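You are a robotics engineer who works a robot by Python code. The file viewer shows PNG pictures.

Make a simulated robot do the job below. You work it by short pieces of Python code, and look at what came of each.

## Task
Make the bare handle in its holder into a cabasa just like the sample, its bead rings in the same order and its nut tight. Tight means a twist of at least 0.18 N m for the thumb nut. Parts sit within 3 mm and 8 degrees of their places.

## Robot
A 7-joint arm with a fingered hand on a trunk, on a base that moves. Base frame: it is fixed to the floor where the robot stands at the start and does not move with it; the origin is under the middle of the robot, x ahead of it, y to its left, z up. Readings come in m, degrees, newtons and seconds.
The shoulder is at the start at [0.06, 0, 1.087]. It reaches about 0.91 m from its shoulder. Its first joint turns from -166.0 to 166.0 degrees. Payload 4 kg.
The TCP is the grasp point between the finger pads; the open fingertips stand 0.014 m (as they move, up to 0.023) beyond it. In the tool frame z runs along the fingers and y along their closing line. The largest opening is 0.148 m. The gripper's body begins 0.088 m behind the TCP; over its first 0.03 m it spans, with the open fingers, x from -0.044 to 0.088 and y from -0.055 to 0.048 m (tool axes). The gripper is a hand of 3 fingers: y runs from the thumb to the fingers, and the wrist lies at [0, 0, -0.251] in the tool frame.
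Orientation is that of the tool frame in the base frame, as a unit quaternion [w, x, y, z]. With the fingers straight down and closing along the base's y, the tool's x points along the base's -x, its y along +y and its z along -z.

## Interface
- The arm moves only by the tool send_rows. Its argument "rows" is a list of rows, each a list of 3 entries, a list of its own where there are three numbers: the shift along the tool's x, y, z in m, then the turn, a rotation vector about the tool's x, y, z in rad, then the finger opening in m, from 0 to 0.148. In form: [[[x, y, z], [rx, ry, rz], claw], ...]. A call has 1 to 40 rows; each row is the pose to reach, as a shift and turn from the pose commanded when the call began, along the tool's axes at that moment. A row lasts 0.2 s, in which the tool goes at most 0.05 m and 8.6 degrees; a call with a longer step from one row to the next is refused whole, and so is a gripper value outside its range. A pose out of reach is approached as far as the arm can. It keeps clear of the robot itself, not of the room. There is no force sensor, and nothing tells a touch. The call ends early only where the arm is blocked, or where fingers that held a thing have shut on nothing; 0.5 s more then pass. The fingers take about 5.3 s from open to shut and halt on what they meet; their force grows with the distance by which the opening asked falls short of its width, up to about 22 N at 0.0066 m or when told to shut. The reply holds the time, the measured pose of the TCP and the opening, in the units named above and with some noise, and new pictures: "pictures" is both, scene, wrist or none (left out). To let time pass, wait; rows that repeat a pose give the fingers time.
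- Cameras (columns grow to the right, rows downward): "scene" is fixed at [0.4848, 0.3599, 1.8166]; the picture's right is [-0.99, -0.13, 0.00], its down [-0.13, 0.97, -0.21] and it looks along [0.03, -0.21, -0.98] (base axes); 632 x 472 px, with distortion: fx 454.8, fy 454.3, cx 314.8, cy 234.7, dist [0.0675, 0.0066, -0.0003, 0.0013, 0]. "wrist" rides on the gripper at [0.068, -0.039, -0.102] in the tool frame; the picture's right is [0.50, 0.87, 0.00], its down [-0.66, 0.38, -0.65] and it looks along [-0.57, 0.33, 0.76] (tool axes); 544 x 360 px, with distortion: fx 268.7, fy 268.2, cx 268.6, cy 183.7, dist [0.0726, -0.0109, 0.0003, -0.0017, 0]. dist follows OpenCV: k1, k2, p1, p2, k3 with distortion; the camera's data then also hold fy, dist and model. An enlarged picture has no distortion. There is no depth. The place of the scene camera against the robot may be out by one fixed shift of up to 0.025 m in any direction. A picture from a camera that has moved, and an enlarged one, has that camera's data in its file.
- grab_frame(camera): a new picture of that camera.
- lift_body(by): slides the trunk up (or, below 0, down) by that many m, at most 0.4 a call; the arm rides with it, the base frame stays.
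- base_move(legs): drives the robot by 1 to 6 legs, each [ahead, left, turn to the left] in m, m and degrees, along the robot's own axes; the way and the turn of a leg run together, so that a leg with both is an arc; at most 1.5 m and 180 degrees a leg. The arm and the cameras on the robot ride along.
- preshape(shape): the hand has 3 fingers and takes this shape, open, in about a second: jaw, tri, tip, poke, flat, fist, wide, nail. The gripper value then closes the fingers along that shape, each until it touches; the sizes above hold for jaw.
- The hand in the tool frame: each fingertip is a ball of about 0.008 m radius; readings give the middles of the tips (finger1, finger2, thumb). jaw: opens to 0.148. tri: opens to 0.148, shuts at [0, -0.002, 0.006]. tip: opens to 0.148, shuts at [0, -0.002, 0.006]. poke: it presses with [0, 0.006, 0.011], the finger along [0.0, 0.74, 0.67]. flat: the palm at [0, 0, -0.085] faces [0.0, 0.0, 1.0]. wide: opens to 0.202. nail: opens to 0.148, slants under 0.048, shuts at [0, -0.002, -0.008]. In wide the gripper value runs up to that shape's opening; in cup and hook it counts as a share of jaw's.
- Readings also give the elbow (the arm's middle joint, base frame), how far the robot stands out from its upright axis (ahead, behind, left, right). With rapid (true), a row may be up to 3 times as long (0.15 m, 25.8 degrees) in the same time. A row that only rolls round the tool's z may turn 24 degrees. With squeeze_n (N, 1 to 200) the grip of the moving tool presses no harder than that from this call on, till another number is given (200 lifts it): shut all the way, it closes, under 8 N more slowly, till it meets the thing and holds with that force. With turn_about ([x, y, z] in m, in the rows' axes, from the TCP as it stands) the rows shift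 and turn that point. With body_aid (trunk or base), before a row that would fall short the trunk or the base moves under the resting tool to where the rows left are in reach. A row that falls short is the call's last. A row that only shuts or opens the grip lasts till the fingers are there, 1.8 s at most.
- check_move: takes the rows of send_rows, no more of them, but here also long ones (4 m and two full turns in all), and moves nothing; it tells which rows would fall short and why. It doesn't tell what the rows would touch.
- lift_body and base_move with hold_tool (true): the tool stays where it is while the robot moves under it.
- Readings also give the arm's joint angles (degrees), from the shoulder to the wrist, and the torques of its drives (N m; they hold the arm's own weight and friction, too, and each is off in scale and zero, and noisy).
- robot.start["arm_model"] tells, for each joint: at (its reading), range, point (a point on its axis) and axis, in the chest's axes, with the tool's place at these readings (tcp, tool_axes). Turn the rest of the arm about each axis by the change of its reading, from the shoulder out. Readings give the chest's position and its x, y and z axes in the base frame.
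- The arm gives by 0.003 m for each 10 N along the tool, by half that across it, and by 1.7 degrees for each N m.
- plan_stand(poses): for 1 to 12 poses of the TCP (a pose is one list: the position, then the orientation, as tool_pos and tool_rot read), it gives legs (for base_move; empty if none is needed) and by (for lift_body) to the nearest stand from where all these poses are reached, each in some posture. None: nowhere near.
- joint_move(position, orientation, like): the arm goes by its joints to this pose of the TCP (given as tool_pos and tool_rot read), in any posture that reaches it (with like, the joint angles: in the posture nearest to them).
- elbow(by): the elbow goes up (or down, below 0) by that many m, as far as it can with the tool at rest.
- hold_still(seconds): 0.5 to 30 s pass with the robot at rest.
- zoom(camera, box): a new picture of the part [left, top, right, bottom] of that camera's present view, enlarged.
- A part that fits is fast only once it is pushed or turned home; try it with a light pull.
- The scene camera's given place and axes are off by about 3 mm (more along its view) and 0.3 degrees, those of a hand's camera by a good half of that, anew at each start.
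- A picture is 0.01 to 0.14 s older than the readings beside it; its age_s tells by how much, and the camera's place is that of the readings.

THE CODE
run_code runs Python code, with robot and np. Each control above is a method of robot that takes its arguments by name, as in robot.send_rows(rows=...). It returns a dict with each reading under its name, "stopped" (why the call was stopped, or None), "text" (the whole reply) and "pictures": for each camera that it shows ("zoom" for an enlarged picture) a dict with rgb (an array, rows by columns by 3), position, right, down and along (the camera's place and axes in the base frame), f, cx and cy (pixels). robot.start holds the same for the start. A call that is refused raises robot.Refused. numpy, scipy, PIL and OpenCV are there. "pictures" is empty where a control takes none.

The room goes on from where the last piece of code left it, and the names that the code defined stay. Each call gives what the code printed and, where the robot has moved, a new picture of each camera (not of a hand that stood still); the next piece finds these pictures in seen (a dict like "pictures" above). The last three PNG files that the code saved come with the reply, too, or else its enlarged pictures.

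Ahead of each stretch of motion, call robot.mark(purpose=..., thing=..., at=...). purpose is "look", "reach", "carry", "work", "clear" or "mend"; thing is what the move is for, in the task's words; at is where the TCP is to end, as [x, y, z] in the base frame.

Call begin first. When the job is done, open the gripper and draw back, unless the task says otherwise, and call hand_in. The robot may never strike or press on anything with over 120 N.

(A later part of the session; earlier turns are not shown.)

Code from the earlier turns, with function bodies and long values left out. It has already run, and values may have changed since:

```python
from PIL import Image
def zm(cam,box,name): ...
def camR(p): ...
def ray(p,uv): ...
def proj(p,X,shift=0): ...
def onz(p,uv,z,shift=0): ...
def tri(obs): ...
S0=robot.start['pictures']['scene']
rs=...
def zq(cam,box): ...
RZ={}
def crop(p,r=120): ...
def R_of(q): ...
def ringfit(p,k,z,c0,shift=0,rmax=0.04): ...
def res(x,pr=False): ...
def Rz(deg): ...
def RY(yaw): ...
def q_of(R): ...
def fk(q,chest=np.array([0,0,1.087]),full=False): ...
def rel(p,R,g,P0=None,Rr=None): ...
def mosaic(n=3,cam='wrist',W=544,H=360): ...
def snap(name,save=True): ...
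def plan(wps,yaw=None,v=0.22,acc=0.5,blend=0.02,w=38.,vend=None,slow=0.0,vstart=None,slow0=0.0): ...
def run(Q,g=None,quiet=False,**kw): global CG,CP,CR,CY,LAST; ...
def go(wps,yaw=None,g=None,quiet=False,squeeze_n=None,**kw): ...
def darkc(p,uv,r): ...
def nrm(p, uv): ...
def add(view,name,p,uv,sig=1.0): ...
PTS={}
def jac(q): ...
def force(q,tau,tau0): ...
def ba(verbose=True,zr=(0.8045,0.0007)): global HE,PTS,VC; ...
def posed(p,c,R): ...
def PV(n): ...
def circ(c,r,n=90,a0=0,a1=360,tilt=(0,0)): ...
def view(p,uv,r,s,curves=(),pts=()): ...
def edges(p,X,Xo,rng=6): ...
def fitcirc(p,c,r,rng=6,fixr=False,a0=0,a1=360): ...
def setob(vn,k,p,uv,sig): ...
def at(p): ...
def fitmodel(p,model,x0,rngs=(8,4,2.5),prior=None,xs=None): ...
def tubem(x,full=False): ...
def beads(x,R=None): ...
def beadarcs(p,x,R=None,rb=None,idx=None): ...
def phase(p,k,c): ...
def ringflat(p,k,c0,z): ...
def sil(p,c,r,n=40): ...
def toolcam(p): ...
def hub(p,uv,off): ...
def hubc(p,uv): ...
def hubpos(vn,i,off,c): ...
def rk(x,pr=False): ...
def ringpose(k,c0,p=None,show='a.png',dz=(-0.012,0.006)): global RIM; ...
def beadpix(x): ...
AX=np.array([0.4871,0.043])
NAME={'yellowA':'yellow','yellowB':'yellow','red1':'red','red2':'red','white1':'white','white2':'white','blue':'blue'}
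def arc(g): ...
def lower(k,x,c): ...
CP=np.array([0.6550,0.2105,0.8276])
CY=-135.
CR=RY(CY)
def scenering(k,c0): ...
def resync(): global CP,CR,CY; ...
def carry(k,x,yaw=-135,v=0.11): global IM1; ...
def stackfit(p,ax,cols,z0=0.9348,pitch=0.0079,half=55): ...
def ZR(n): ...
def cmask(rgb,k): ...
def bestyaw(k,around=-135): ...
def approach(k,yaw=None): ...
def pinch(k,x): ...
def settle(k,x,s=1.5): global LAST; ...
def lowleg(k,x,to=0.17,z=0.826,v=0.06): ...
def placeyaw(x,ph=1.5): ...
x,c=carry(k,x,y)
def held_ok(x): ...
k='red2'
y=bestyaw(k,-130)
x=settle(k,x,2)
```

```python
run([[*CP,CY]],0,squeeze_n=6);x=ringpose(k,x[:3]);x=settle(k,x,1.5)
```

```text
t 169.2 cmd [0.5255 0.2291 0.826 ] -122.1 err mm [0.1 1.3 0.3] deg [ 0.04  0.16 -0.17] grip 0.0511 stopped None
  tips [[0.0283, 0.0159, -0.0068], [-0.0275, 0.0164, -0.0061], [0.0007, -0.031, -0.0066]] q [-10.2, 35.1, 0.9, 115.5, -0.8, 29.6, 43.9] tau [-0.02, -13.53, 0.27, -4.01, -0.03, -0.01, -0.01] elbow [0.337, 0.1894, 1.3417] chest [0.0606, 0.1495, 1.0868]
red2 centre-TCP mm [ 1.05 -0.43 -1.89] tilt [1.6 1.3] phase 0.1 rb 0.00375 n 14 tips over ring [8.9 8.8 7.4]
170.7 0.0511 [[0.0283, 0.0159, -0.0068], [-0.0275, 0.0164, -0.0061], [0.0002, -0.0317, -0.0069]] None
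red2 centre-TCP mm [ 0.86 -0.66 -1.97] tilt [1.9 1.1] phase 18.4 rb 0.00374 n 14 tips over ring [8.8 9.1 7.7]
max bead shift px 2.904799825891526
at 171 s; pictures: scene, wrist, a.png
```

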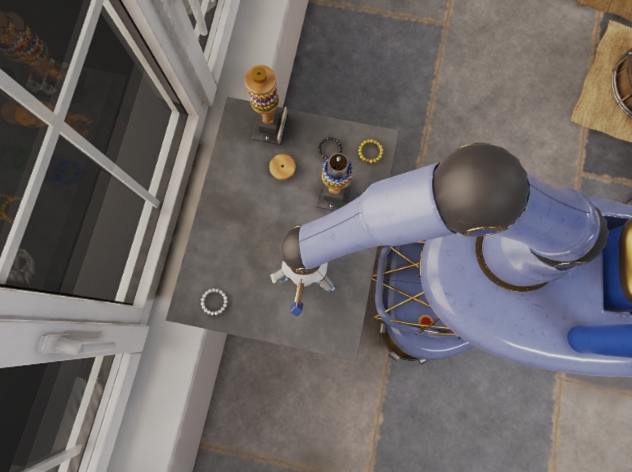

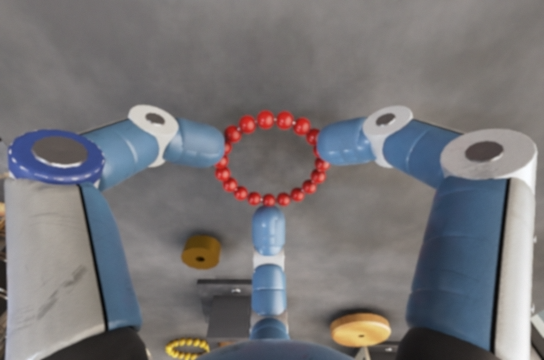

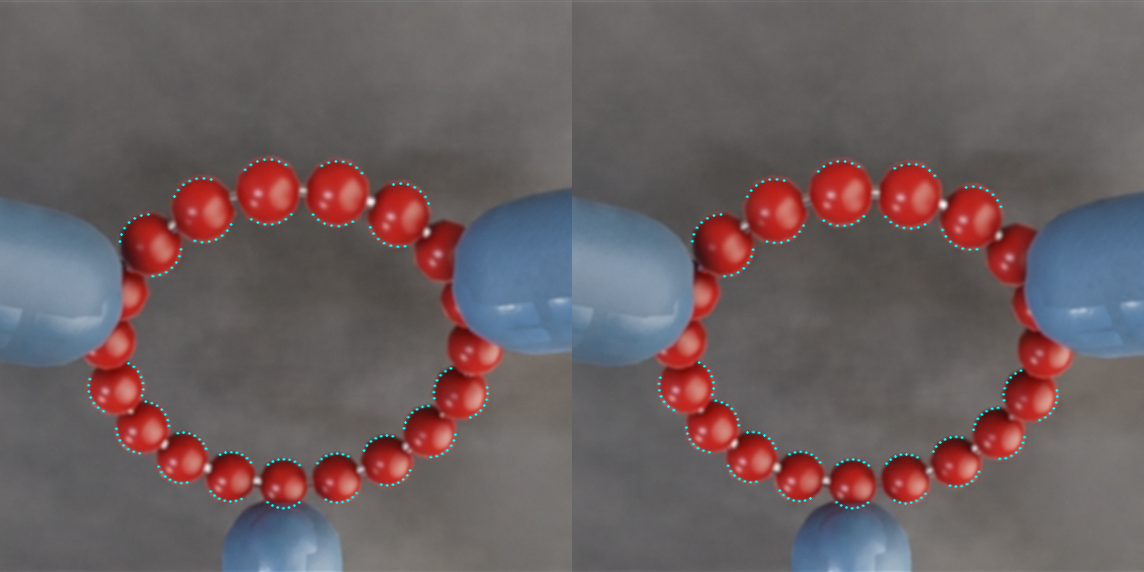

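```python
def placeyaw(x,ph=1.5,around=None):
    P=360/19;a=CY if around is None else around;y=CY-np.degrees(x[5])+ph;return float(a+(y-a+P/2)%P-P/2)
y=placeyaw(x);print(y)
x,c=carry(k,x,y);lower(k,x,c)
```

```text
-120.04006978700785
t 175.8 cmd [0.4867 0.0433 1.013 ] -120.0 err mm [-1.3  0.3  0.1] deg [-0.07  0.35 -0.11] grip 0.0511 stopped None
  tips [[0.0283, 0.0159, -0.0068], [-0.0275, 0.0164, -0.0061], [0.0003, -0.0308, -0.0064]] q [9.9, 9.9, -7.0, 113.8, 1.3, 56.7, 12.6] tau [0.06, -9.67, 0.14, -5.54, -0.03, -0.02, -0.01] elbow [0.2108, 0.1291, 1.4124] chest [0.0606, 0.1494, 1.0868]
red2 centre-TCP mm [ 0.93 -0.32 -2.29] tilt [1.7 1.7] phase 3.5 rb 0.00372 n 15 tips over ring [9.4 9.3 7.4]
tube [0.4869 0.0425 0.9978] ring [0.4876 0.043  1.0107]
corr mm [-0.6753 -0.4971]
t 177.3 cmd [0.486  0.0428 0.9798] -120.0 err mm [-1.   1.2  1.4] deg [ 0.    0.   -0.06] grip 0.0511 stopped None
  tips [[0.0283, 0.0159, -0.0068], [-0.0275, 0.0164, -0.0061], [0.0003, -0.0308, -0.0064]] q [10.1, 12.5, -6.9, 117.0, 2.0, 50.6, 11.9] tau [0.27, -10.2, 0.14, -5.23, 0.03, -0.04, -0.04] elbow [0.2264, 0.1269, 1.4072] chest [0.0605, 0.1494, 1.0868]
t 179.1 cmd [0.4871 0.043  0.9838] -120.0 err mm [-0.1  0.  -0.2] deg [-0.04 -0.16 -0.06] grip 0.0607 stopped None
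  tips [[0.0327, 0.019, -0.0011], [-0.0333, 0.0192, 0.0006], [0.0002, -0.0391, -0.0006]] q [10.1, 12.2, -6.9, 116.5, 1.9, 51.3, 12.0] tau [-0.21, -9.46, 0.13, -5.75, -0.02, 0.07, 0.01] elbow [0.2232, 0.1286, 1.4088] chest [0.0605, 0.1494, 1.0868]
at 179 s; pictures: scene, wrist, a.png
```

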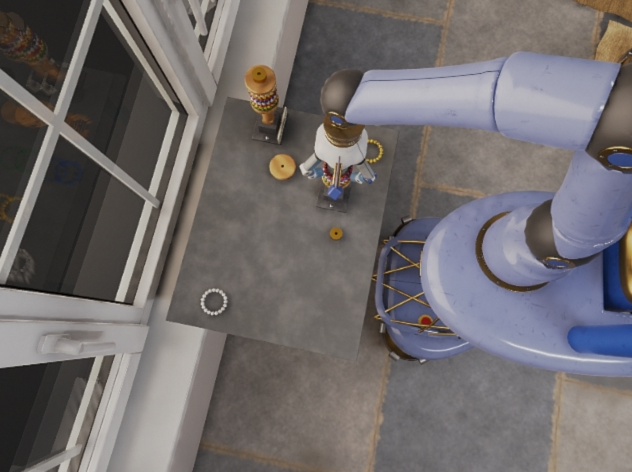

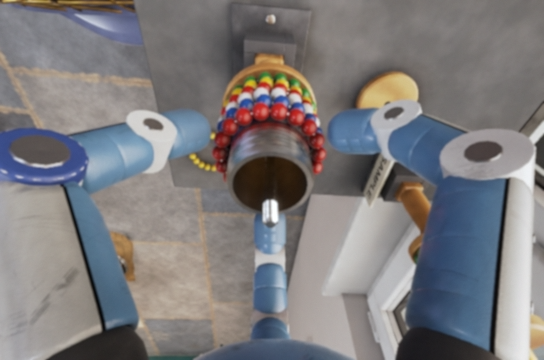

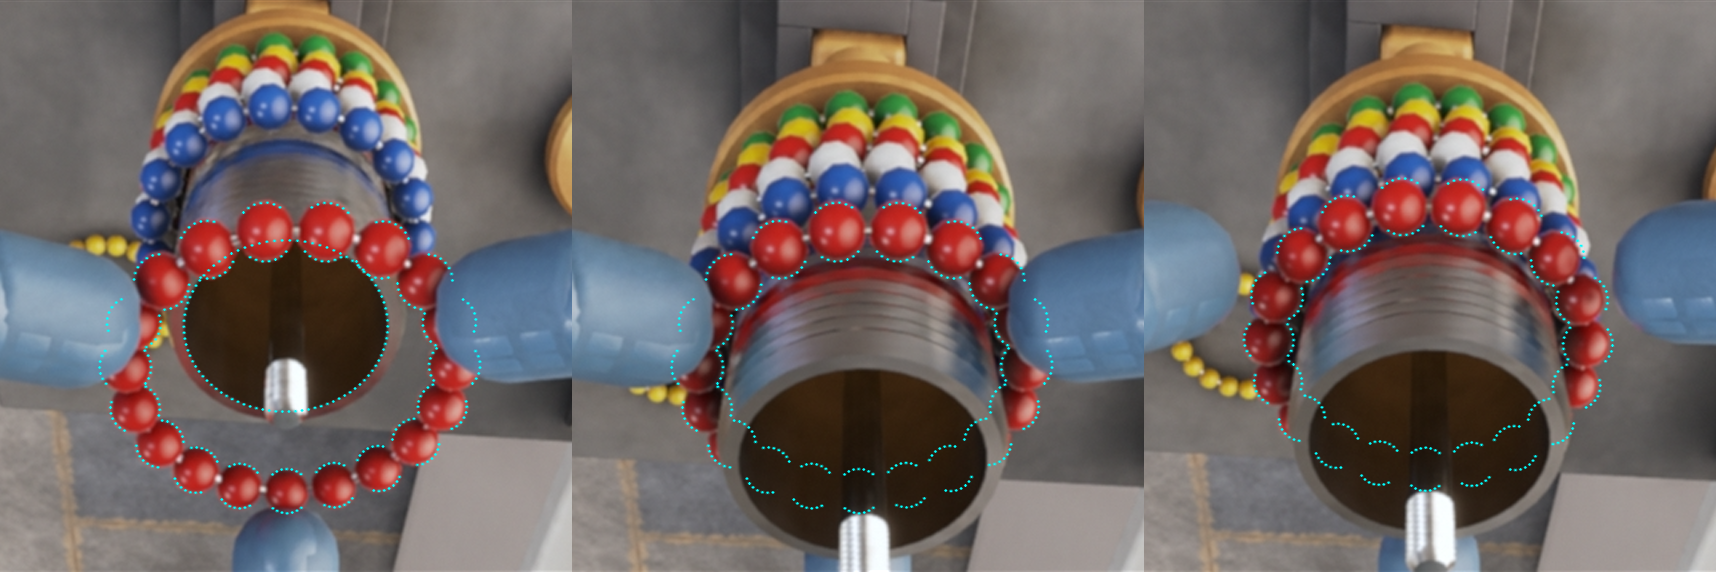

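```python
def arc(g):
    g=np.array(g[:2]);d=g-AX;L=np.linalg.norm(d);u=d/L
    if L<0.15: return [[*AX,1.06],[*(AX+u*0.115),1.05],[*g,0.97]]
    return [[*AX,1.062],[*(AX+u*0.085),1.05],[*g,0.87 if L>0.22 else 0.91]]
LEVEL=6;k='yellowA';y=-135+3.4+0.6+3*360/19;print(y)
g=PTS[k]
print(robot.check_move(rows=[rel([*AX,1.06],CR,0.06),rel([g[0],g[1],1.0],RY(y),0.06),rel([g[0],g[1],0.804],RY(y),0.06)])['text'])
x=approach(k,y);x=pinch(k,x)
```

```text
-74.15789473684211
every row is in reach
fingertips at the last pose, as now bent (base frame): [[0.424, -0.032, 0.806], [0.442, -0.096, 0.805], [0.377, -0.08, 0.806]]
t 182.4 cmd [ 0.4143 -0.0694  0.814 ] -74.2 err mm [-0.9 -1.   0.7] deg [0.07 0.09 0.26] grip 0.0524 stopped None
  tips [[0.0296, 0.0166, -0.0051], [-0.0288, 0.017, -0.0043], [0.0, -0.034, -0.0053]] q [30.4, 32.7, -7.3, 125.5, 10.2, 22.5, -61.9] tau [0.47, -12.25, -0.06, -3.01, 0.0, -0.02, -0.06] elbow [0.301, 0.0408, 1.3503] chest [0.0606, 0.1494, 1.0868]
yellowA centre-TCP mm [ 1.65 -1.34 -9.84] tilt [ 0.  -0.1] phase 3.2 rb 0.00394 n 14 tips over ring [14.9 14.1 15.2]
corr mm [ 1.5368 -1.2305] z 0.8043785937940062
t 183.5 cmd [ 0.4158 -0.0706  0.8033] -74.2 err mm [-1.1 -0.5  0.9] deg [0.07 0.09 0.1 ] grip 0.0524 stopped None
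  tips [[0.0296, 0.0166, -0.0051], [-0.0288, 0.017, -0.0043], [0.0, -0.034, -0.0053]] q [30.9, 34.5, -6.7, 124.8, 10.4, 21.4, -62.2] tau [0.23, -11.7, -0.15, -3.3, -0.05, -0.02, -0.02] elbow [0.3068, 0.0351, 1.3437] chest [0.0605, 0.1494, 1.0868]
yellowA centre-TCP mm [-0.27  0.53 -0.39] tilt [0.1 0.1] phase 3.5 rb 0.00394 n 12 tips over ring [5.5 4.7 5.7]
t 184.3 cmd [ 0.4158 -0.0706  0.8033] -74.2 err mm [-1.2 -0.3  0.8] deg [0.07 0.09 0.1 ] grip 0.051 stopped None
  tips [[0.0296, 0.0169, -0.0055], [-0.0281, 0.016, -0.0076], [-0.0003, -0.0321, -0.0058]] q [30.9, 34.5, -6.7, 124.8, 10.4, 21.4, -62.2] tau [-0.37, -12.32, -0.56, -3.2, -0.11, 0.07, 0.04] elbow [0.3068, 0.0351, 1.3437] chest [0.0605, 0.1494, 1.0868]
yellowA centre-TCP mm [-0.39  0.44 -0.21] tilt [0.  0.1] phase 3.6 rb 0.00393 n 12 tips over ring [5.7 7.8 6. ]
t 186.1 cmd [ 0.4158 -0.0706  0.8138] -74.2 err mm [-1.1  1.2  0. ] deg [-0.02  0.16  0.26] grip 0.0497 stopped None
  tips [[0.0291, 0.0163, -0.0049], [-0.0255, 0.0165, -0.0071], [-0.0003, -0.0321, -0.0058]] q [30.5, 32.9, -7.2, 125.0, 10.0, 22.7, -61.8] tau [-0.41, -12.72, -0.45, -2.95, -0.09, 0.11, 0.03] elbow [0.3031, 0.0371, 1.3503] chest [0.0606, 0.1493, 1.0868]
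yellowA centre-TCP mm [-0.61  1.41 -1.25] tilt [-2.3 -1.1] phase 7.1 rb 0.00386 n 12 tips over ring [7.2 7.  7.2]
at 186 s; pictures: scene, wrist, a.png
```

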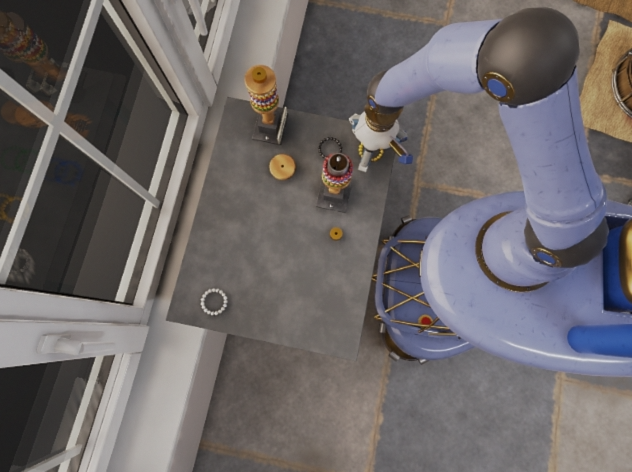

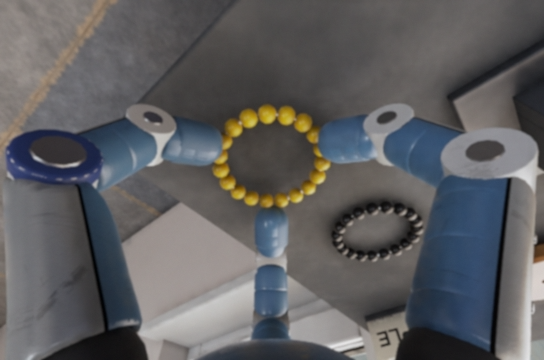

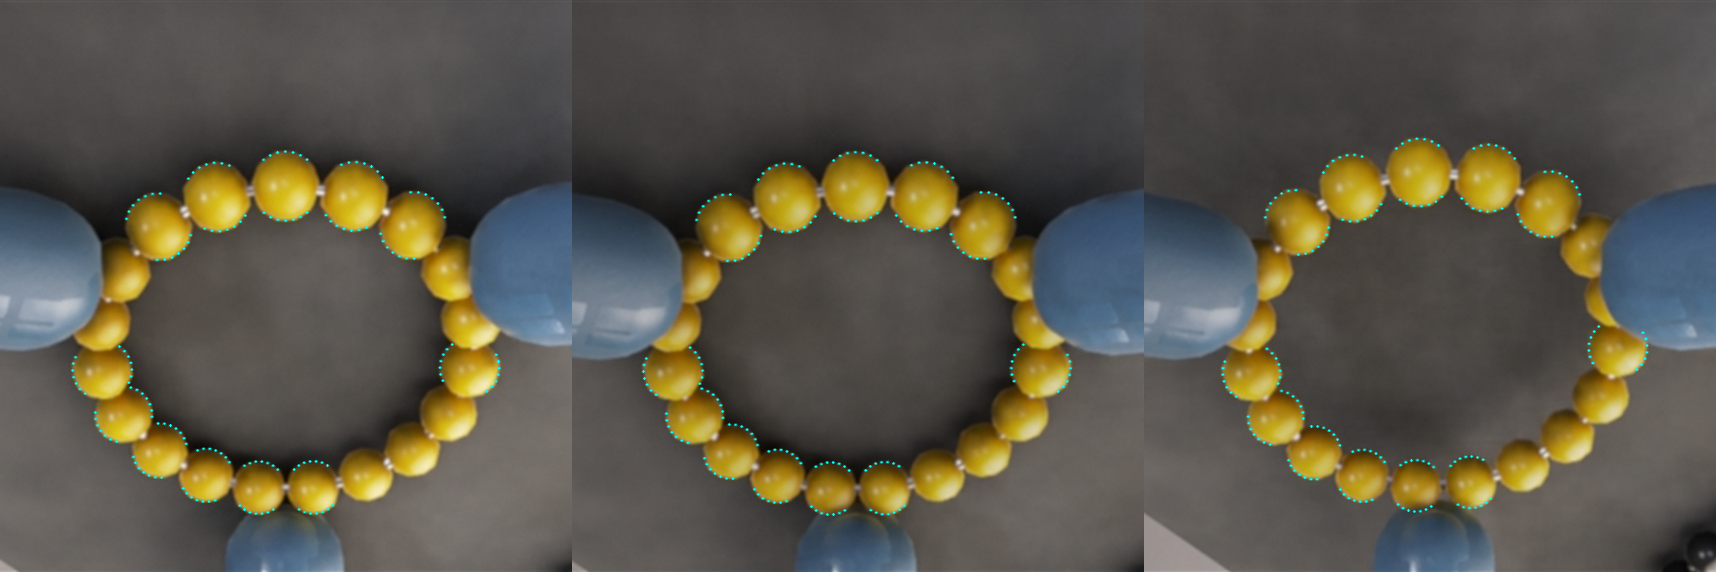

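```python
run([[*CP,CY]],0,squeeze_n=6);x=ringpose(k,x[:3]);x=settle(k,x,2)
```

```text
t 186.7 cmd [ 0.4158 -0.0706  0.8138] -74.2 err mm [-1.2  1.2  0. ] deg [0.07 0.09 0.1 ] grip 0.0509 stopped None
  tips [[0.0272, 0.0164, -0.005], [-0.0272, 0.0161, -0.007], [0.0002, -0.0321, -0.0065]] q [30.5, 32.9, -7.2, 125.0, 10.0, 22.7, -61.8] tau [-0.03, -12.28, -0.23, -3.38, -0.06, 0.05, -0.01] elbow [0.3031, 0.0371, 1.3503] chest [0.0606, 0.1494, 1.0868]
yellowA centre-TCP mm [-0.24  1.03 -1.36] tilt [-2.2 -0.4] phase 6.1 rb 0.00386 n 12 tips over ring [7.4 7.3 7.7]
188.7 0.0001 [[0.0075, 0.0022, -0.0057], [-0.0054, 0.0042, -0.0057], [0.0, -0.0076, -0.0062]] None
yellowA centre-TCP mm [ 1.02  5.24 -9.92] tilt [ 0.2 -0.1] phase 11.1 rb 0.00391 n 10 tips over ring [15.6 15.6 16.2]
max bead shift px 52.315713874825825
at 189 s; pictures: scene, wrist, a.png
```

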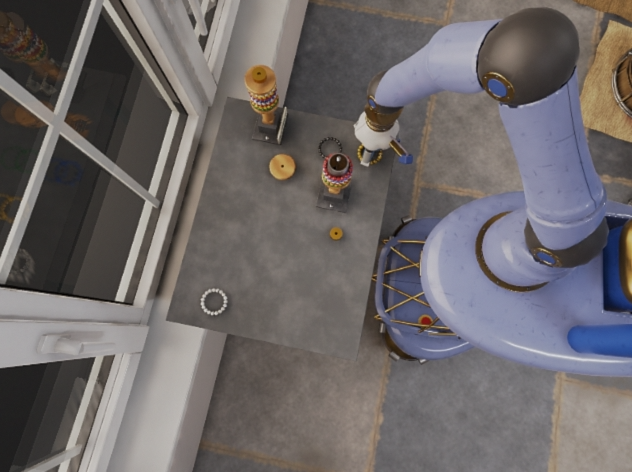

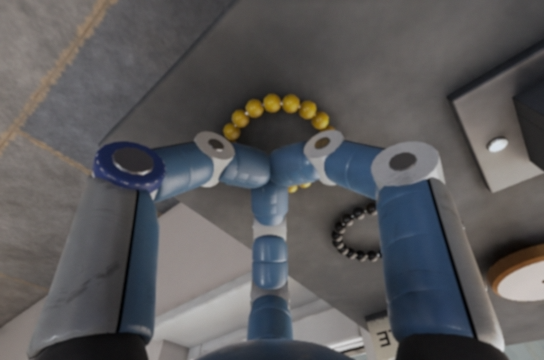

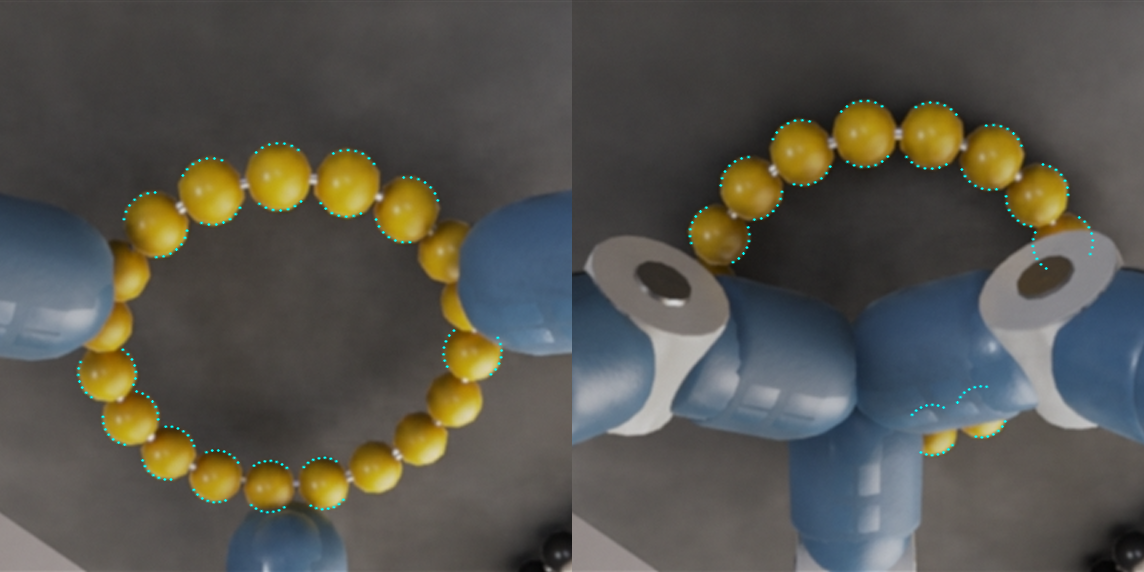

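```python
c=x[:2].copy()
robot.mark(purpose='mend',thing='yellow bead ring',at=[c[0],c[1],0.804])
run([[*(0.5*(c+CP[:2])),0.815,CY],[*c,0.815,CY],[*c,0.815,CY]],[0.05,0.05,0.054],squeeze_n=10)
x=ringpose(k,[*c,0.8045])
```

```text
t 190.0 cmd [ 0.4169 -0.0653  0.815 ] -74.2 err mm [-1.   0.1  1. ] deg [0.07 0.09 0.1 ] grip 0.0511 stopped None
  tips [[0.0298, 0.0169, -0.0049], [-0.0304, 0.0173, -0.0051], [-0.0002, -0.0349, -0.0056]] q [29.7, 32.5, -7.3, 125.5, 10.1, 22.7, -61.1] tau [0.01, -12.19, -0.18, -3.34, -0.06, 0.05, -0.01] elbow [0.3, 0.0426, 1.3508] chest [0.0606, 0.1494, 1.0868]
yellowA centre-TCP mm [  0.12   0.13 -11.21] tilt [0.1 0. ] phase 11.0 rb 0.00394 n 12 tips over ring [16.1 16.4 16.8]
at 190 s; pictures: scene, wrist, a.png
```

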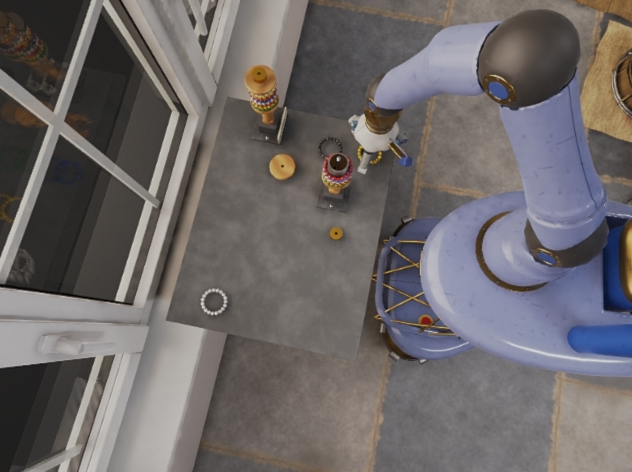

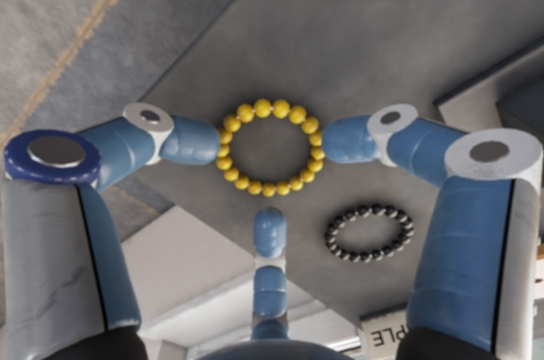

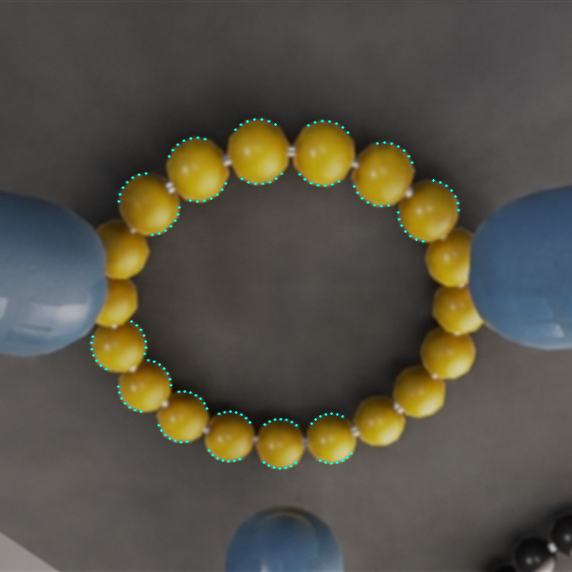

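```python
c=CP[:2]+[0.0,0.0002];y=-64.5
run([[*c,0.8138,-69],[*c,0.8125,y],[*c,0.810,y]],0.054)
x=ringpose(k,[*c,0.8045]);c=c+0.8*(x[:2]-c);z0=min(x[2],0.8045)-0.0011
run([[*c,z,CY] for z in(0.8085,z0+0.002,z0)],0.054)
x=ringpose(k,[*c,0.804]);ims=[RIM]
run([[*CP,CY]],0,squeeze_n=10)
x=ringpose(k,CP+[0,0,0.0]);ims.append(RIM)
robot.mark(purpose='carry',thing=NAME[k]+' bead ring',at=[*AX,ZR(LEVEL)])
run([[*c,z0+dz,CY] for dz in(0.0015,0.003,0.0045,0.006)],0)
x=ringpose(k,CP+[0,0,-0.001]);ims.append(RIM)
Image.fromarray(np.hstack(ims)).save('b.png')
x=settle(k,x,2)
```

```text
t 190.9 cmd [ 0.4169 -0.0651  0.81  ] -64.5 err mm [-0.6 -0.3  0.7] deg [0.06 0.1  0.23] grip 0.0511 stopped None
  tips [[0.0301, 0.018, -0.0056], [-0.0293, 0.0176, -0.0045], [-0.0002, -0.0349, -0.0056]] q [31.9, 33.2, -4.7, 125.4, 6.8, 21.8, -67.9] tau [0.18, -12.32, 0.06, -3.24, 0.01, -0.01, 0.02] elbow [0.2991, 0.0333, 1.3484] chest [0.0607, 0.1493, 1.0868]
yellowA centre-TCP mm [ 0.08  0.35 -6.33] tilt [ 0.1 -0. ] phase 10.9 rb 0.00393 n 15 tips over ring [11.9 10.9 11.9]
t 192.0 cmd [ 0.4169 -0.0649  0.8026] -64.5 err mm [-0.8 -0.6  0.8] deg [0.06 0.1  0.23] grip 0.0511 stopped None
  tips [[0.0302, 0.0176, -0.0046], [-0.0293, 0.0176, -0.0045], [-0.0002, -0.0349, -0.0056]] q [32.1, 34.3, -4.4, 125.3, 6.9, 20.8, -67.8] tau [-0.54, -12.12, 0.18, -2.63, -0.02, 0.1, 0.03] elbow [0.3015, 0.0306, 1.3452] chest [0.0605, 0.1494, 1.0868]
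yellowA centre-TCP mm [ 0.52 -0.02  0.71] tilt [ 0.  -0.1] phase 11.6 rb 0.00394 n 13 tips over ring [3.9 3.8 4.9]
t 192.5 cmd [ 0.4169 -0.0649  0.8026] -64.5 err mm [-0.7 -0.4  0.8] deg [0.06 0.1  0.23] grip 0.0523 stopped None
  tips [[0.0292, 0.0165, -0.0061], [-0.0292, 0.0167, -0.0057], [0.0007, -0.0319, -0.0083]] q [32.0, 34.3, -4.4, 125.3, 6.9, 20.7, -67.8] tau [-0.12, -11.55, -0.04, -3.07, -0.06, 0.08, -0.02] elbow [0.3015, 0.0306, 1.3452] chest [0.0605, 0.1494, 1.0867]
yellowA centre-TCP mm [ 0.46 -0.08  0.8 ] tilt [0.1 0. ] phase 11.8 rb 0.00393 n 13 tips over ring [5.3 4.9 7.5]
t 193.9 cmd [ 0.4169 -0.0649  0.8086] -64.5 err mm [0.7 0.4 0.4] deg [0.06 0.1  0.23] grip 0.0345 stopped stopped in row 4: the held thing left the tool; the commanded pose is now the measured one
  tips [[0.018, 0.0099, -0.0112], [-0.02, 0.011, -0.0105], [-0.0004, -0.0248, -0.0098]] q [31.9, 33.4, -4.6, 125.3, 6.8, 21.6, -67.7] tau [0.04, -12.09, -0.02, -3.19, -0.03, 0.02, -0.01] elbow [0.3002, 0.0333, 1.3498] chest [0.0606, 0.1494, 1.0868]
EXTRA {'stopped in row 4': 'the held thing left the tool; the commanded pose is now the measured one'}
time: 193.9
tool_pos: [0.4176, -0.0645, 0.809]
tool_rot: [-0.001, 0.532, 0.847, 0.0]
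grip_width: 0.0345
shape: nail
fingertips: [[0.018, 0.0099, -0.0112], [-0.02, 0.011, -0.0105], [-0.0004, -0.0248, -0.0098]]
joint angles: [31.9, 33.4, -4.6, 125.3, 6.8, 21.6, -67.7]
joint torques: [0.04, -12.09, -0.02, -3.19, -0.03, 0.02, -0.01]
elbow: [0.3002, 0.0333, 1.3498]
joints allow a turn about the tool's z of: [290.0, -170.0]
trunk travel left (down, up): [-0.522, 0.068]
robot x, y, heading: [0.0601, 0.1506, -0.1]
stands out: [0.424, 0.342, 0.328, 0.288]
chest position: [0.0606, 0.1494, 1.0868]
chest axes: [[1.0, -0.0001, 0.0], [0.0001, 1.0, 0.0], [0.0, 0.0, 1.0]]
stopped in row 4: the held thing left the tool; the commanded pose is now the measured one
Traceback (most recent call last):
  File "code82", line 10, in <module>
    run([[*c,z0+dz,CY] for dz in(0.0015,0.003,0.0045,0.006)],0)
    ~~~^^^^^^^^^^^^^^^^^^^^^^^^^^^^^^^^^^^^^^^^^^^^^^^^^^^^^^^^
  File "code11", line 43, in run
    print(r['text']);raise RuntimeError('stopped')
                     ^^^^^^^^^^^^^^^^^^^^^^^^^^^^^
RuntimeError: stopped
at 194 s; pictures: scene, wrist, a.png
```

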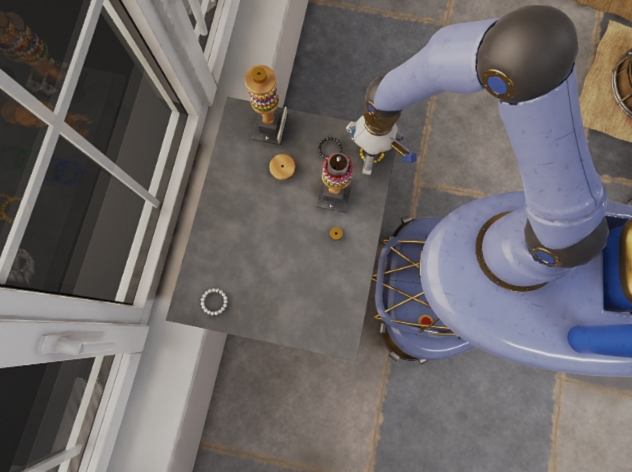

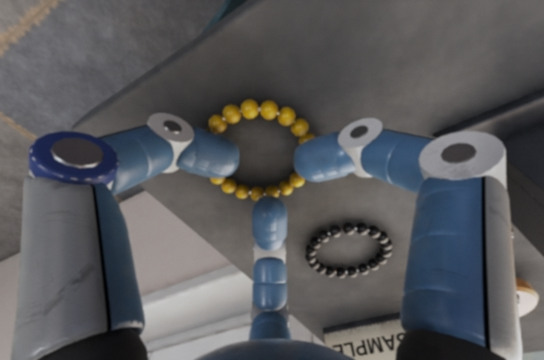

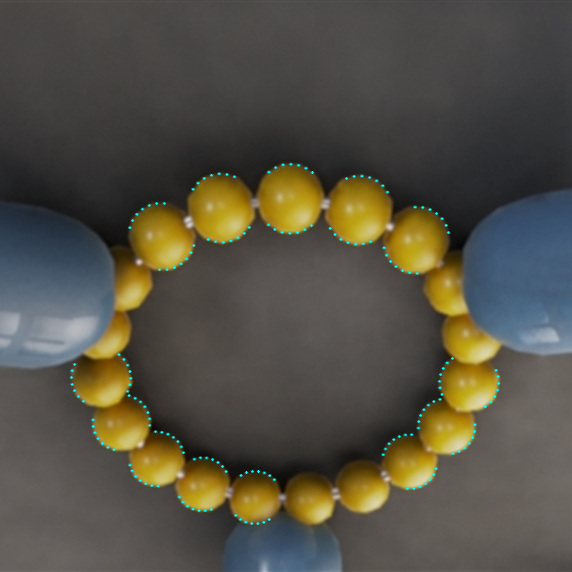

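```python
CP=np.array([0.4173,-0.0647,0.8088])
x=ringpose(k,[0.414,-0.067,0.804]);c=x[:2].copy();assert np.linalg.norm(c-CP[:2])<0.012
robot.mark(purpose='mend',thing='yellow bead ring',at=[c[0],c[1],0.804])
relph=(np.degrees(x[5])-(CY+135))%(360/19);y=float(CY+(relph-17.5+9.47)%(360/19)-9.47);print(relph,y)
run([[*CP[:2],0.812,CY],[*(0.5*(c+CP[:2])),0.8145,0.5*(CY+y)],[*c,0.8145,y],[*c,0.8145,y]],[0.02,0.05,0.05,0.0555],squeeze_n=10)
x=ringpose(k,[*c,0.8045])
```

```text
yellowA centre-TCP mm [-5.41 -3.18 -4.43] tilt [-0.1  0.2] phase 0.5 rb 0.0039 n 10 tips over ring [15.7 15.  14.1]
5.796410777502402 -57.25622080144497
t 196.8 cmd [ 0.4119 -0.0679  0.8145] -57.3 err mm [-0.4  1.3  0.2] deg [0.11 0.2  0.03] grip 0.0544 stopped None
  tips [[0.031, 0.0179, -0.0043], [-0.0303, 0.0176, -0.0037], [0.0005, -0.0343, -0.0037]] q [34.1, 32.3, -2.9, 125.9, 4.0, 22.1, -73.2] tau [-0.02, -12.3, 0.03, -3.23, -0.05, 0.03, 0.0] elbow [0.2947, 0.0312, 1.3535] chest [0.0606, 0.1494, 1.0868]
yellowA centre-TCP mm [ -0.52  -0.4  -10.1 ] tilt [0.1 0. ] phase 0.7 rb 0.00393 n 18 tips over ring [14.4 13.8 13.8]
at 197 s; pictures: scene, wrist, a.png
```

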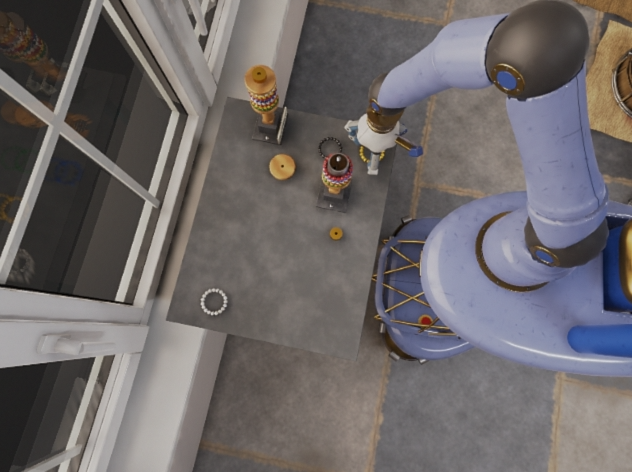

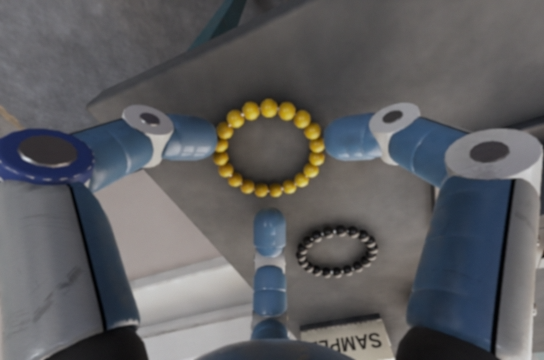

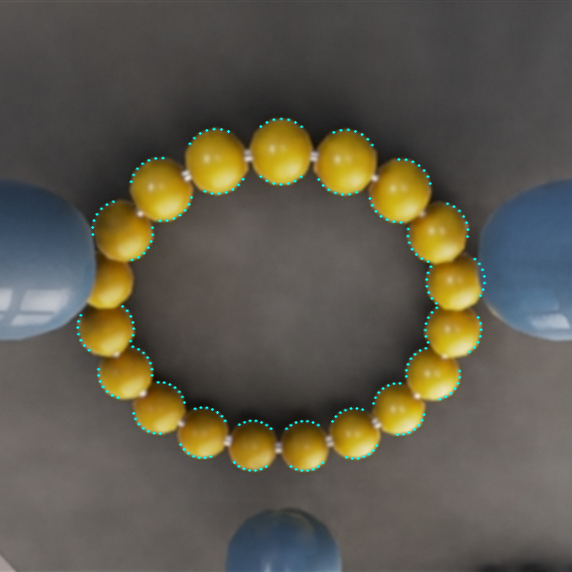

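```python
c=CP[:2]+[-0.0004,-0.0003]
run([[*c,z,CY] for z in(0.812,0.8085,0.8062,0.8048)],0.0555)
x=ringpose(k,[*c,0.804]);ims=[RIM]
run([[*CP,CY]],0,squeeze_n=10)
x=ringpose(k,CP+[0,0,0.0]);ims.append(RIM)
Image.fromarray(np.hstack(ims)).save('a.png')
```

```text
t 197.7 cmd [ 0.4115 -0.0682  0.8048] -57.3 err mm [-0.8  0.6  1.4] deg [0.11 0.2  0.03] grip 0.0548 stopped None
  tips [[0.031, 0.0179, -0.0043], [-0.0303, 0.0176, -0.0037], [0.0005, -0.0343, -0.0037]] q [34.5, 33.8, -2.7, 125.8, 4.1, 20.7, -73.4] tau [0.34, -12.63, 0.12, -2.66, -0.08, -0.03, -0.05] elbow [0.2993, 0.0265, 1.344] chest [0.0606, 0.1493, 1.0868]
yellowA centre-TCP mm [ 0.33 -0.08 -0.99] tilt [ 0.  -0.1] phase 0.8 rb 0.00393 n 15 tips over ring [5.3 4.7 4.7]
t 198.8 cmd [ 0.4115 -0.0682  0.8048] -57.3 err mm [-1.   0.5  1.9] deg [0.11 0.2  0.03] grip 0.0511 stopped None
  tips [[0.0281, 0.016, -0.0059], [-0.0281, 0.016, -0.0057], [-0.0004, -0.0324, -0.0062]] q [34.4, 33.7, -2.7, 125.8, 4.1, 20.7, -73.3] tau [0.28, -11.48, 0.2, -3.09, -0.04, 0.04, -0.05] elbow [0.2971, 0.0288, 1.3455] chest [0.0605, 0.1494, 1.0868]
yellowA centre-TCP mm [ 0.4  -0.17 -1.44] tilt [0. 0.] phase 2.6 rb 0.00394 n 13 tips over ring [7.3 7.1 7.6]
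at 199 s; pictures: scene, wrist, a.png
```

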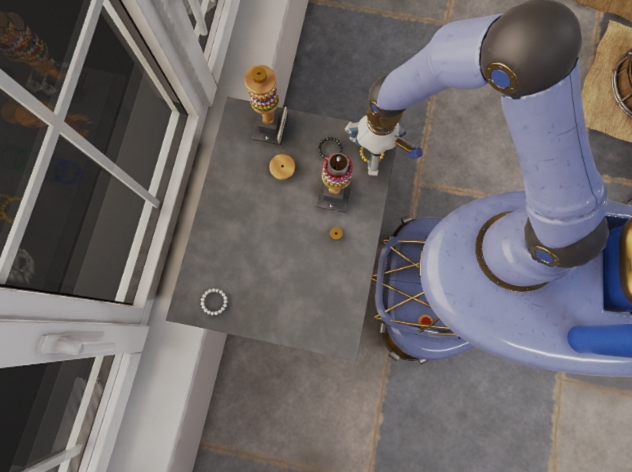

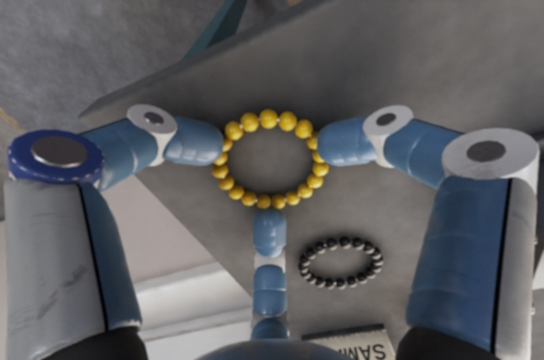

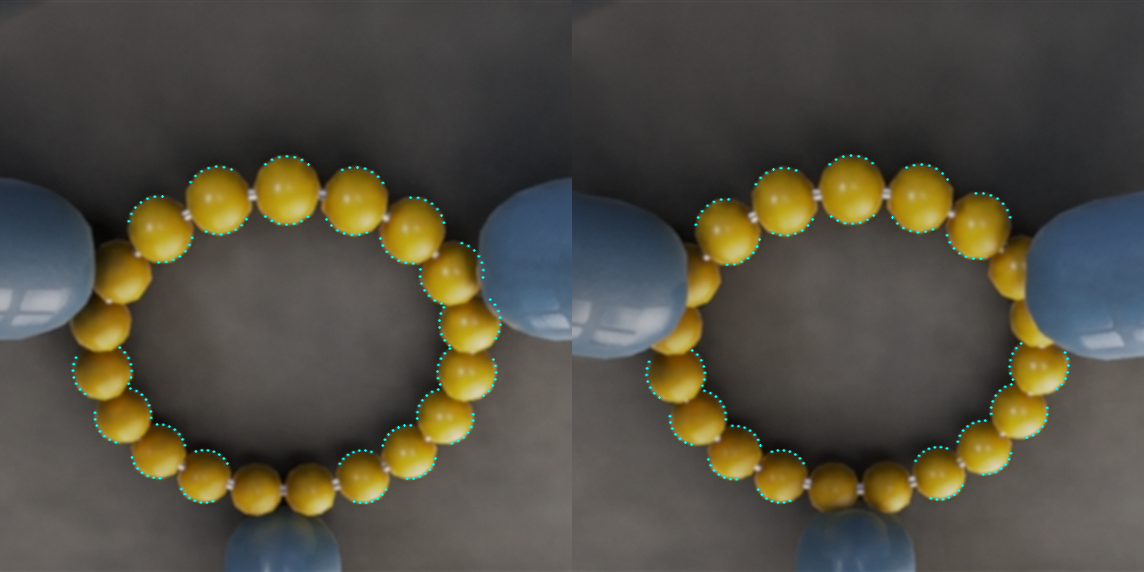

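```python
robot.mark(purpose='carry',thing=NAME[k]+' bead ring',at=[*AX,ZR(LEVEL)])
run([[*c,z,CY] for z in(0.8062,0.8076,0.809,0.8104)],0)
x=ringpose(k,CP+[0,0,-0.001])
x=settle(k,x,3)
```

```text
t 199.9 cmd [ 0.4115 -0.0682  0.8104] -57.3 err mm [-0.5  0.7  0.8] deg [0.11 0.2  0.03] grip 0.0507 stopped None
  tips [[0.0285, 0.0155, -0.0074], [-0.0281, 0.016, -0.0057], [-0.0004, -0.0324, -0.0062]] q [34.4, 32.9, -2.8, 125.9, 4.0, 21.4, -73.3] tau [-0.18, -12.44, 0.04, -3.04, -0.06, 0.08, 0.01] elbow [0.2927, 0.0259, 1.3505] chest [0.0605, 0.1494, 1.0868]
yellowA centre-TCP mm [ 0.27 -0.17 -1.06] tilt [0.1 0. ] phase 3.2 rb 0.00385 n 14 tips over ring [8.4 6.8 7.3]
202.9 0.051 [[0.0285, 0.0155, -0.0074], [-0.0281, 0.016, -0.0057], [-0.0004, -0.0324, -0.0062]] None
yellowA centre-TCP mm [ 0.29 -0.37 -1.17] tilt [ 0.2 -0.1] phase 2.9 rb 0.00385 n 15 tips over ring [8.5 6.9 7.5]
max bead shift px 1.8009839947141024
at 203 s; pictures: scene, wrist, a.png
```

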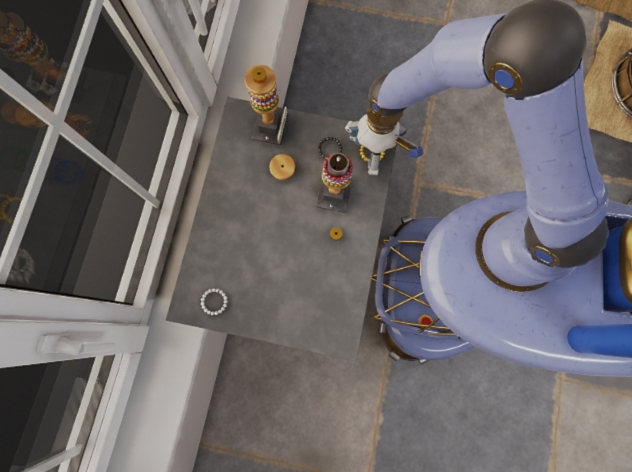

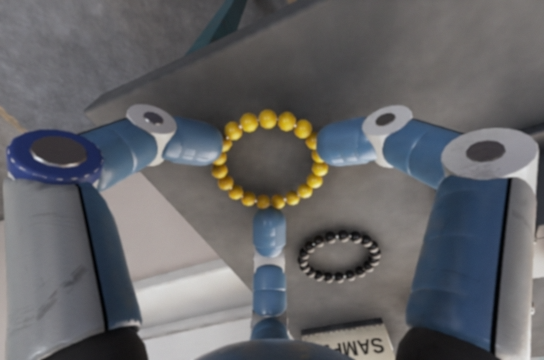

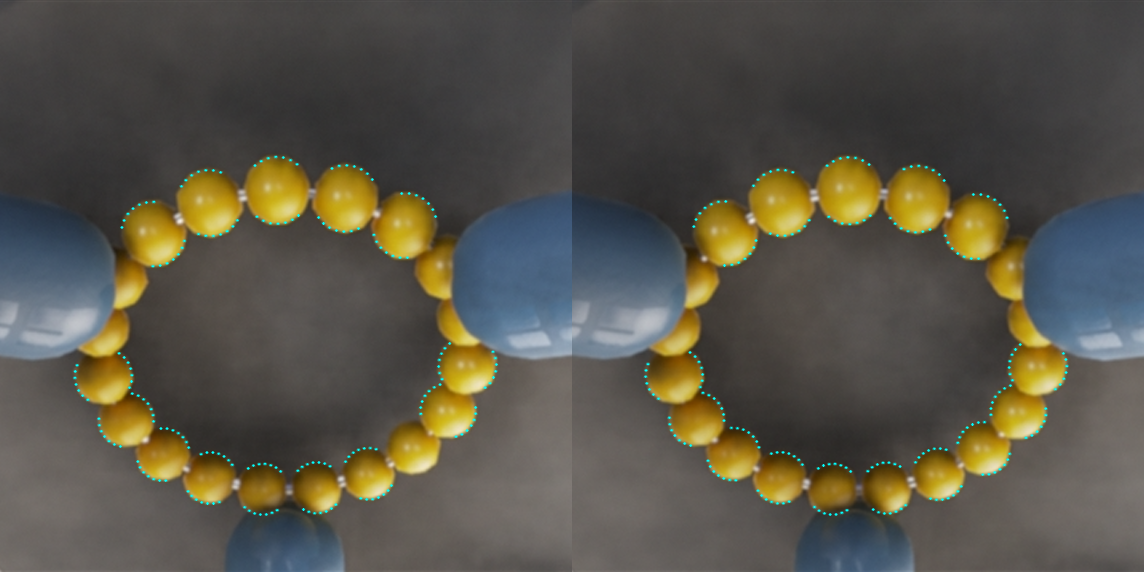

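```python
x,c=carry(k,x,CY);lower(k,x,c)
```

```text
t 205.4 cmd [0.487  0.0432 1.013 ] -57.3 err mm [-67.9 -99.1 -60.6] deg [-0.05  0.16  0.03] grip 0.0274 stopped stopped in row 11: the held thing left the tool; the commanded pose is now the measured one
  tips [[0.0163, 0.0104, -0.0086], [-0.0165, 0.0085, -0.0091], [-0.0004, -0.0217, -0.0093]] q [31.2, 12.8, -3.9, 122.5, 1.1, 44.7, -68.6] tau [0.17, -9.03, 0.26, -5.31, 0.04, 0.1, -0.06] elbow [0.2124, 0.0908, 1.4076] chest [0.0604, 0.1495, 1.0867]
EXTRA {'stopped in row 11': 'the held thing left the tool; the commanded pose is now the measured one'}
time: 205.4
tool_pos: [0.4191, -0.0559, 0.9524]
tool_rot: [-0.001, 0.479, 0.878, -0.001]
grip_width: 0.0274
shape: nail
fingertips: [[0.0163, 0.0104, -0.0086], [-0.0165, 0.0085, -0.0091], [-0.0004, -0.0217, -0.0093]]
joint angles: [31.2, 12.8, -3.9, 122.5, 1.1, 44.7, -68.6]
joint torques: [0.17, -9.03, 0.26, -5.31, 0.04, 0.1, -0.06]
elbow: [0.2124, 0.0908, 1.4076]
joints allow a turn about the tool's z of: [300.0, -110.0]
trunk travel left (down, up): [-0.522, 0.068]
robot x, y, heading: [0.0601, 0.1506, -0.1]
stands out: [0.427, 0.342, 0.328, 0.288]
chest position: [0.0604, 0.1495, 1.0867]
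chest axes: [[1.0, -0.0001, 0.0001], [0.0001, 1.0, -0.0001], [-0.0001, 0.0001, 1.0]]
stopped in row 11: the held thing left the tool; the commanded pose is now the measured one
Traceback (most recent call last):
  File "code86", line 2, in <module>
    x,c=carry(k,x,CY);lower(k,x,c)
        ~~~~~^^^^^^^^
  File "code66", line 6, in carry
    go(w+[[*(AX+u*0.1),1.04],[*A,1.056],[*A,1.013]],[CY,CY,(CY+yaw)/2,yaw,yaw],v=v,acc=0.12,blend=0.014,vstart=0.015,slow0=0.006)
    ~~^^^^^^^^^^^^^^^^^^^^^^^^^^^^^^^^^^^^^^^^^^^^^^^^^^^^^^^^^^^^^^^^^^^^^^^^^^^^^^^^^^^^^^^^^^^^^^^^^^^^^^^^^^^^^^^^^^^^^^^^^^^
  File "code11", line 47, in go
    return run(plan(wps,yaw,**kw),g,quiet,**k2)
  File "code11", line 43, in run
    print(r['text']);raise RuntimeError('stopped')
                     ^^^^^^^^^^^^^^^^^^^^^^^^^^^^^
RuntimeError: stopped
at 205 s; pictures: scene, wrist
```

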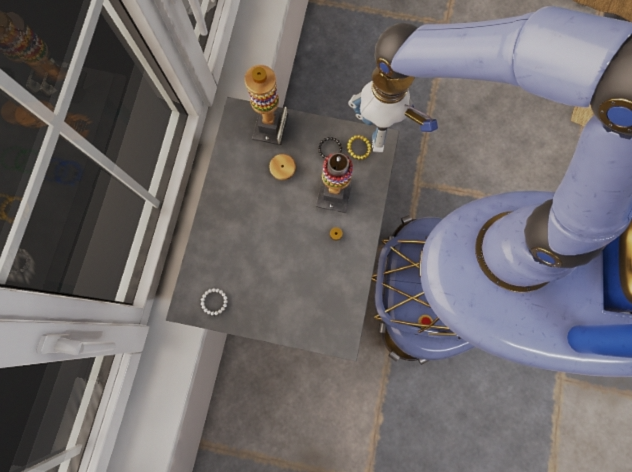

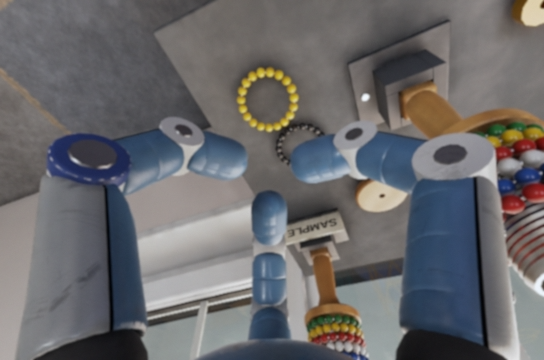

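```python
resync();P=posed(S0,*VC['scene'])
c,R,rb,ph=scenering('yellowA',onz(P,(359,147),0.805)[0]);print(c,R,np.degrees(ph));PTS['yellowA']=c
s=rs['black'][0];pb=zq('scene',[s[0]-52,s[1]-39,s[0]+52,s[1]+39])
Image.fromarray(np.hstack([RZ['black'][0]['rgb'],pb['rgb']])).save('a.png')
zm('wrist',[400,60,544,300],'w_a')
```

```text
[ 0.4407 -0.0765  0.805 ] 0.024977517118411632 3.499124553471764
w_a (358, 544, 3) {'position': array([ 0.349 , -0.0213,  1.0537]), 'right': array([ 0.4569,  0.8895, -0.0012]), 'down': array([ 0.674 , -0.3453,  0.653 ]), 'along': array([ 0.5805, -0.2992, -0.7573]), 'f': 411.3, 'cx': 126.9, 'cy': 184.6, 'age_s': 0.033}
at 206 s; pictures: a.png, w_a.png
```

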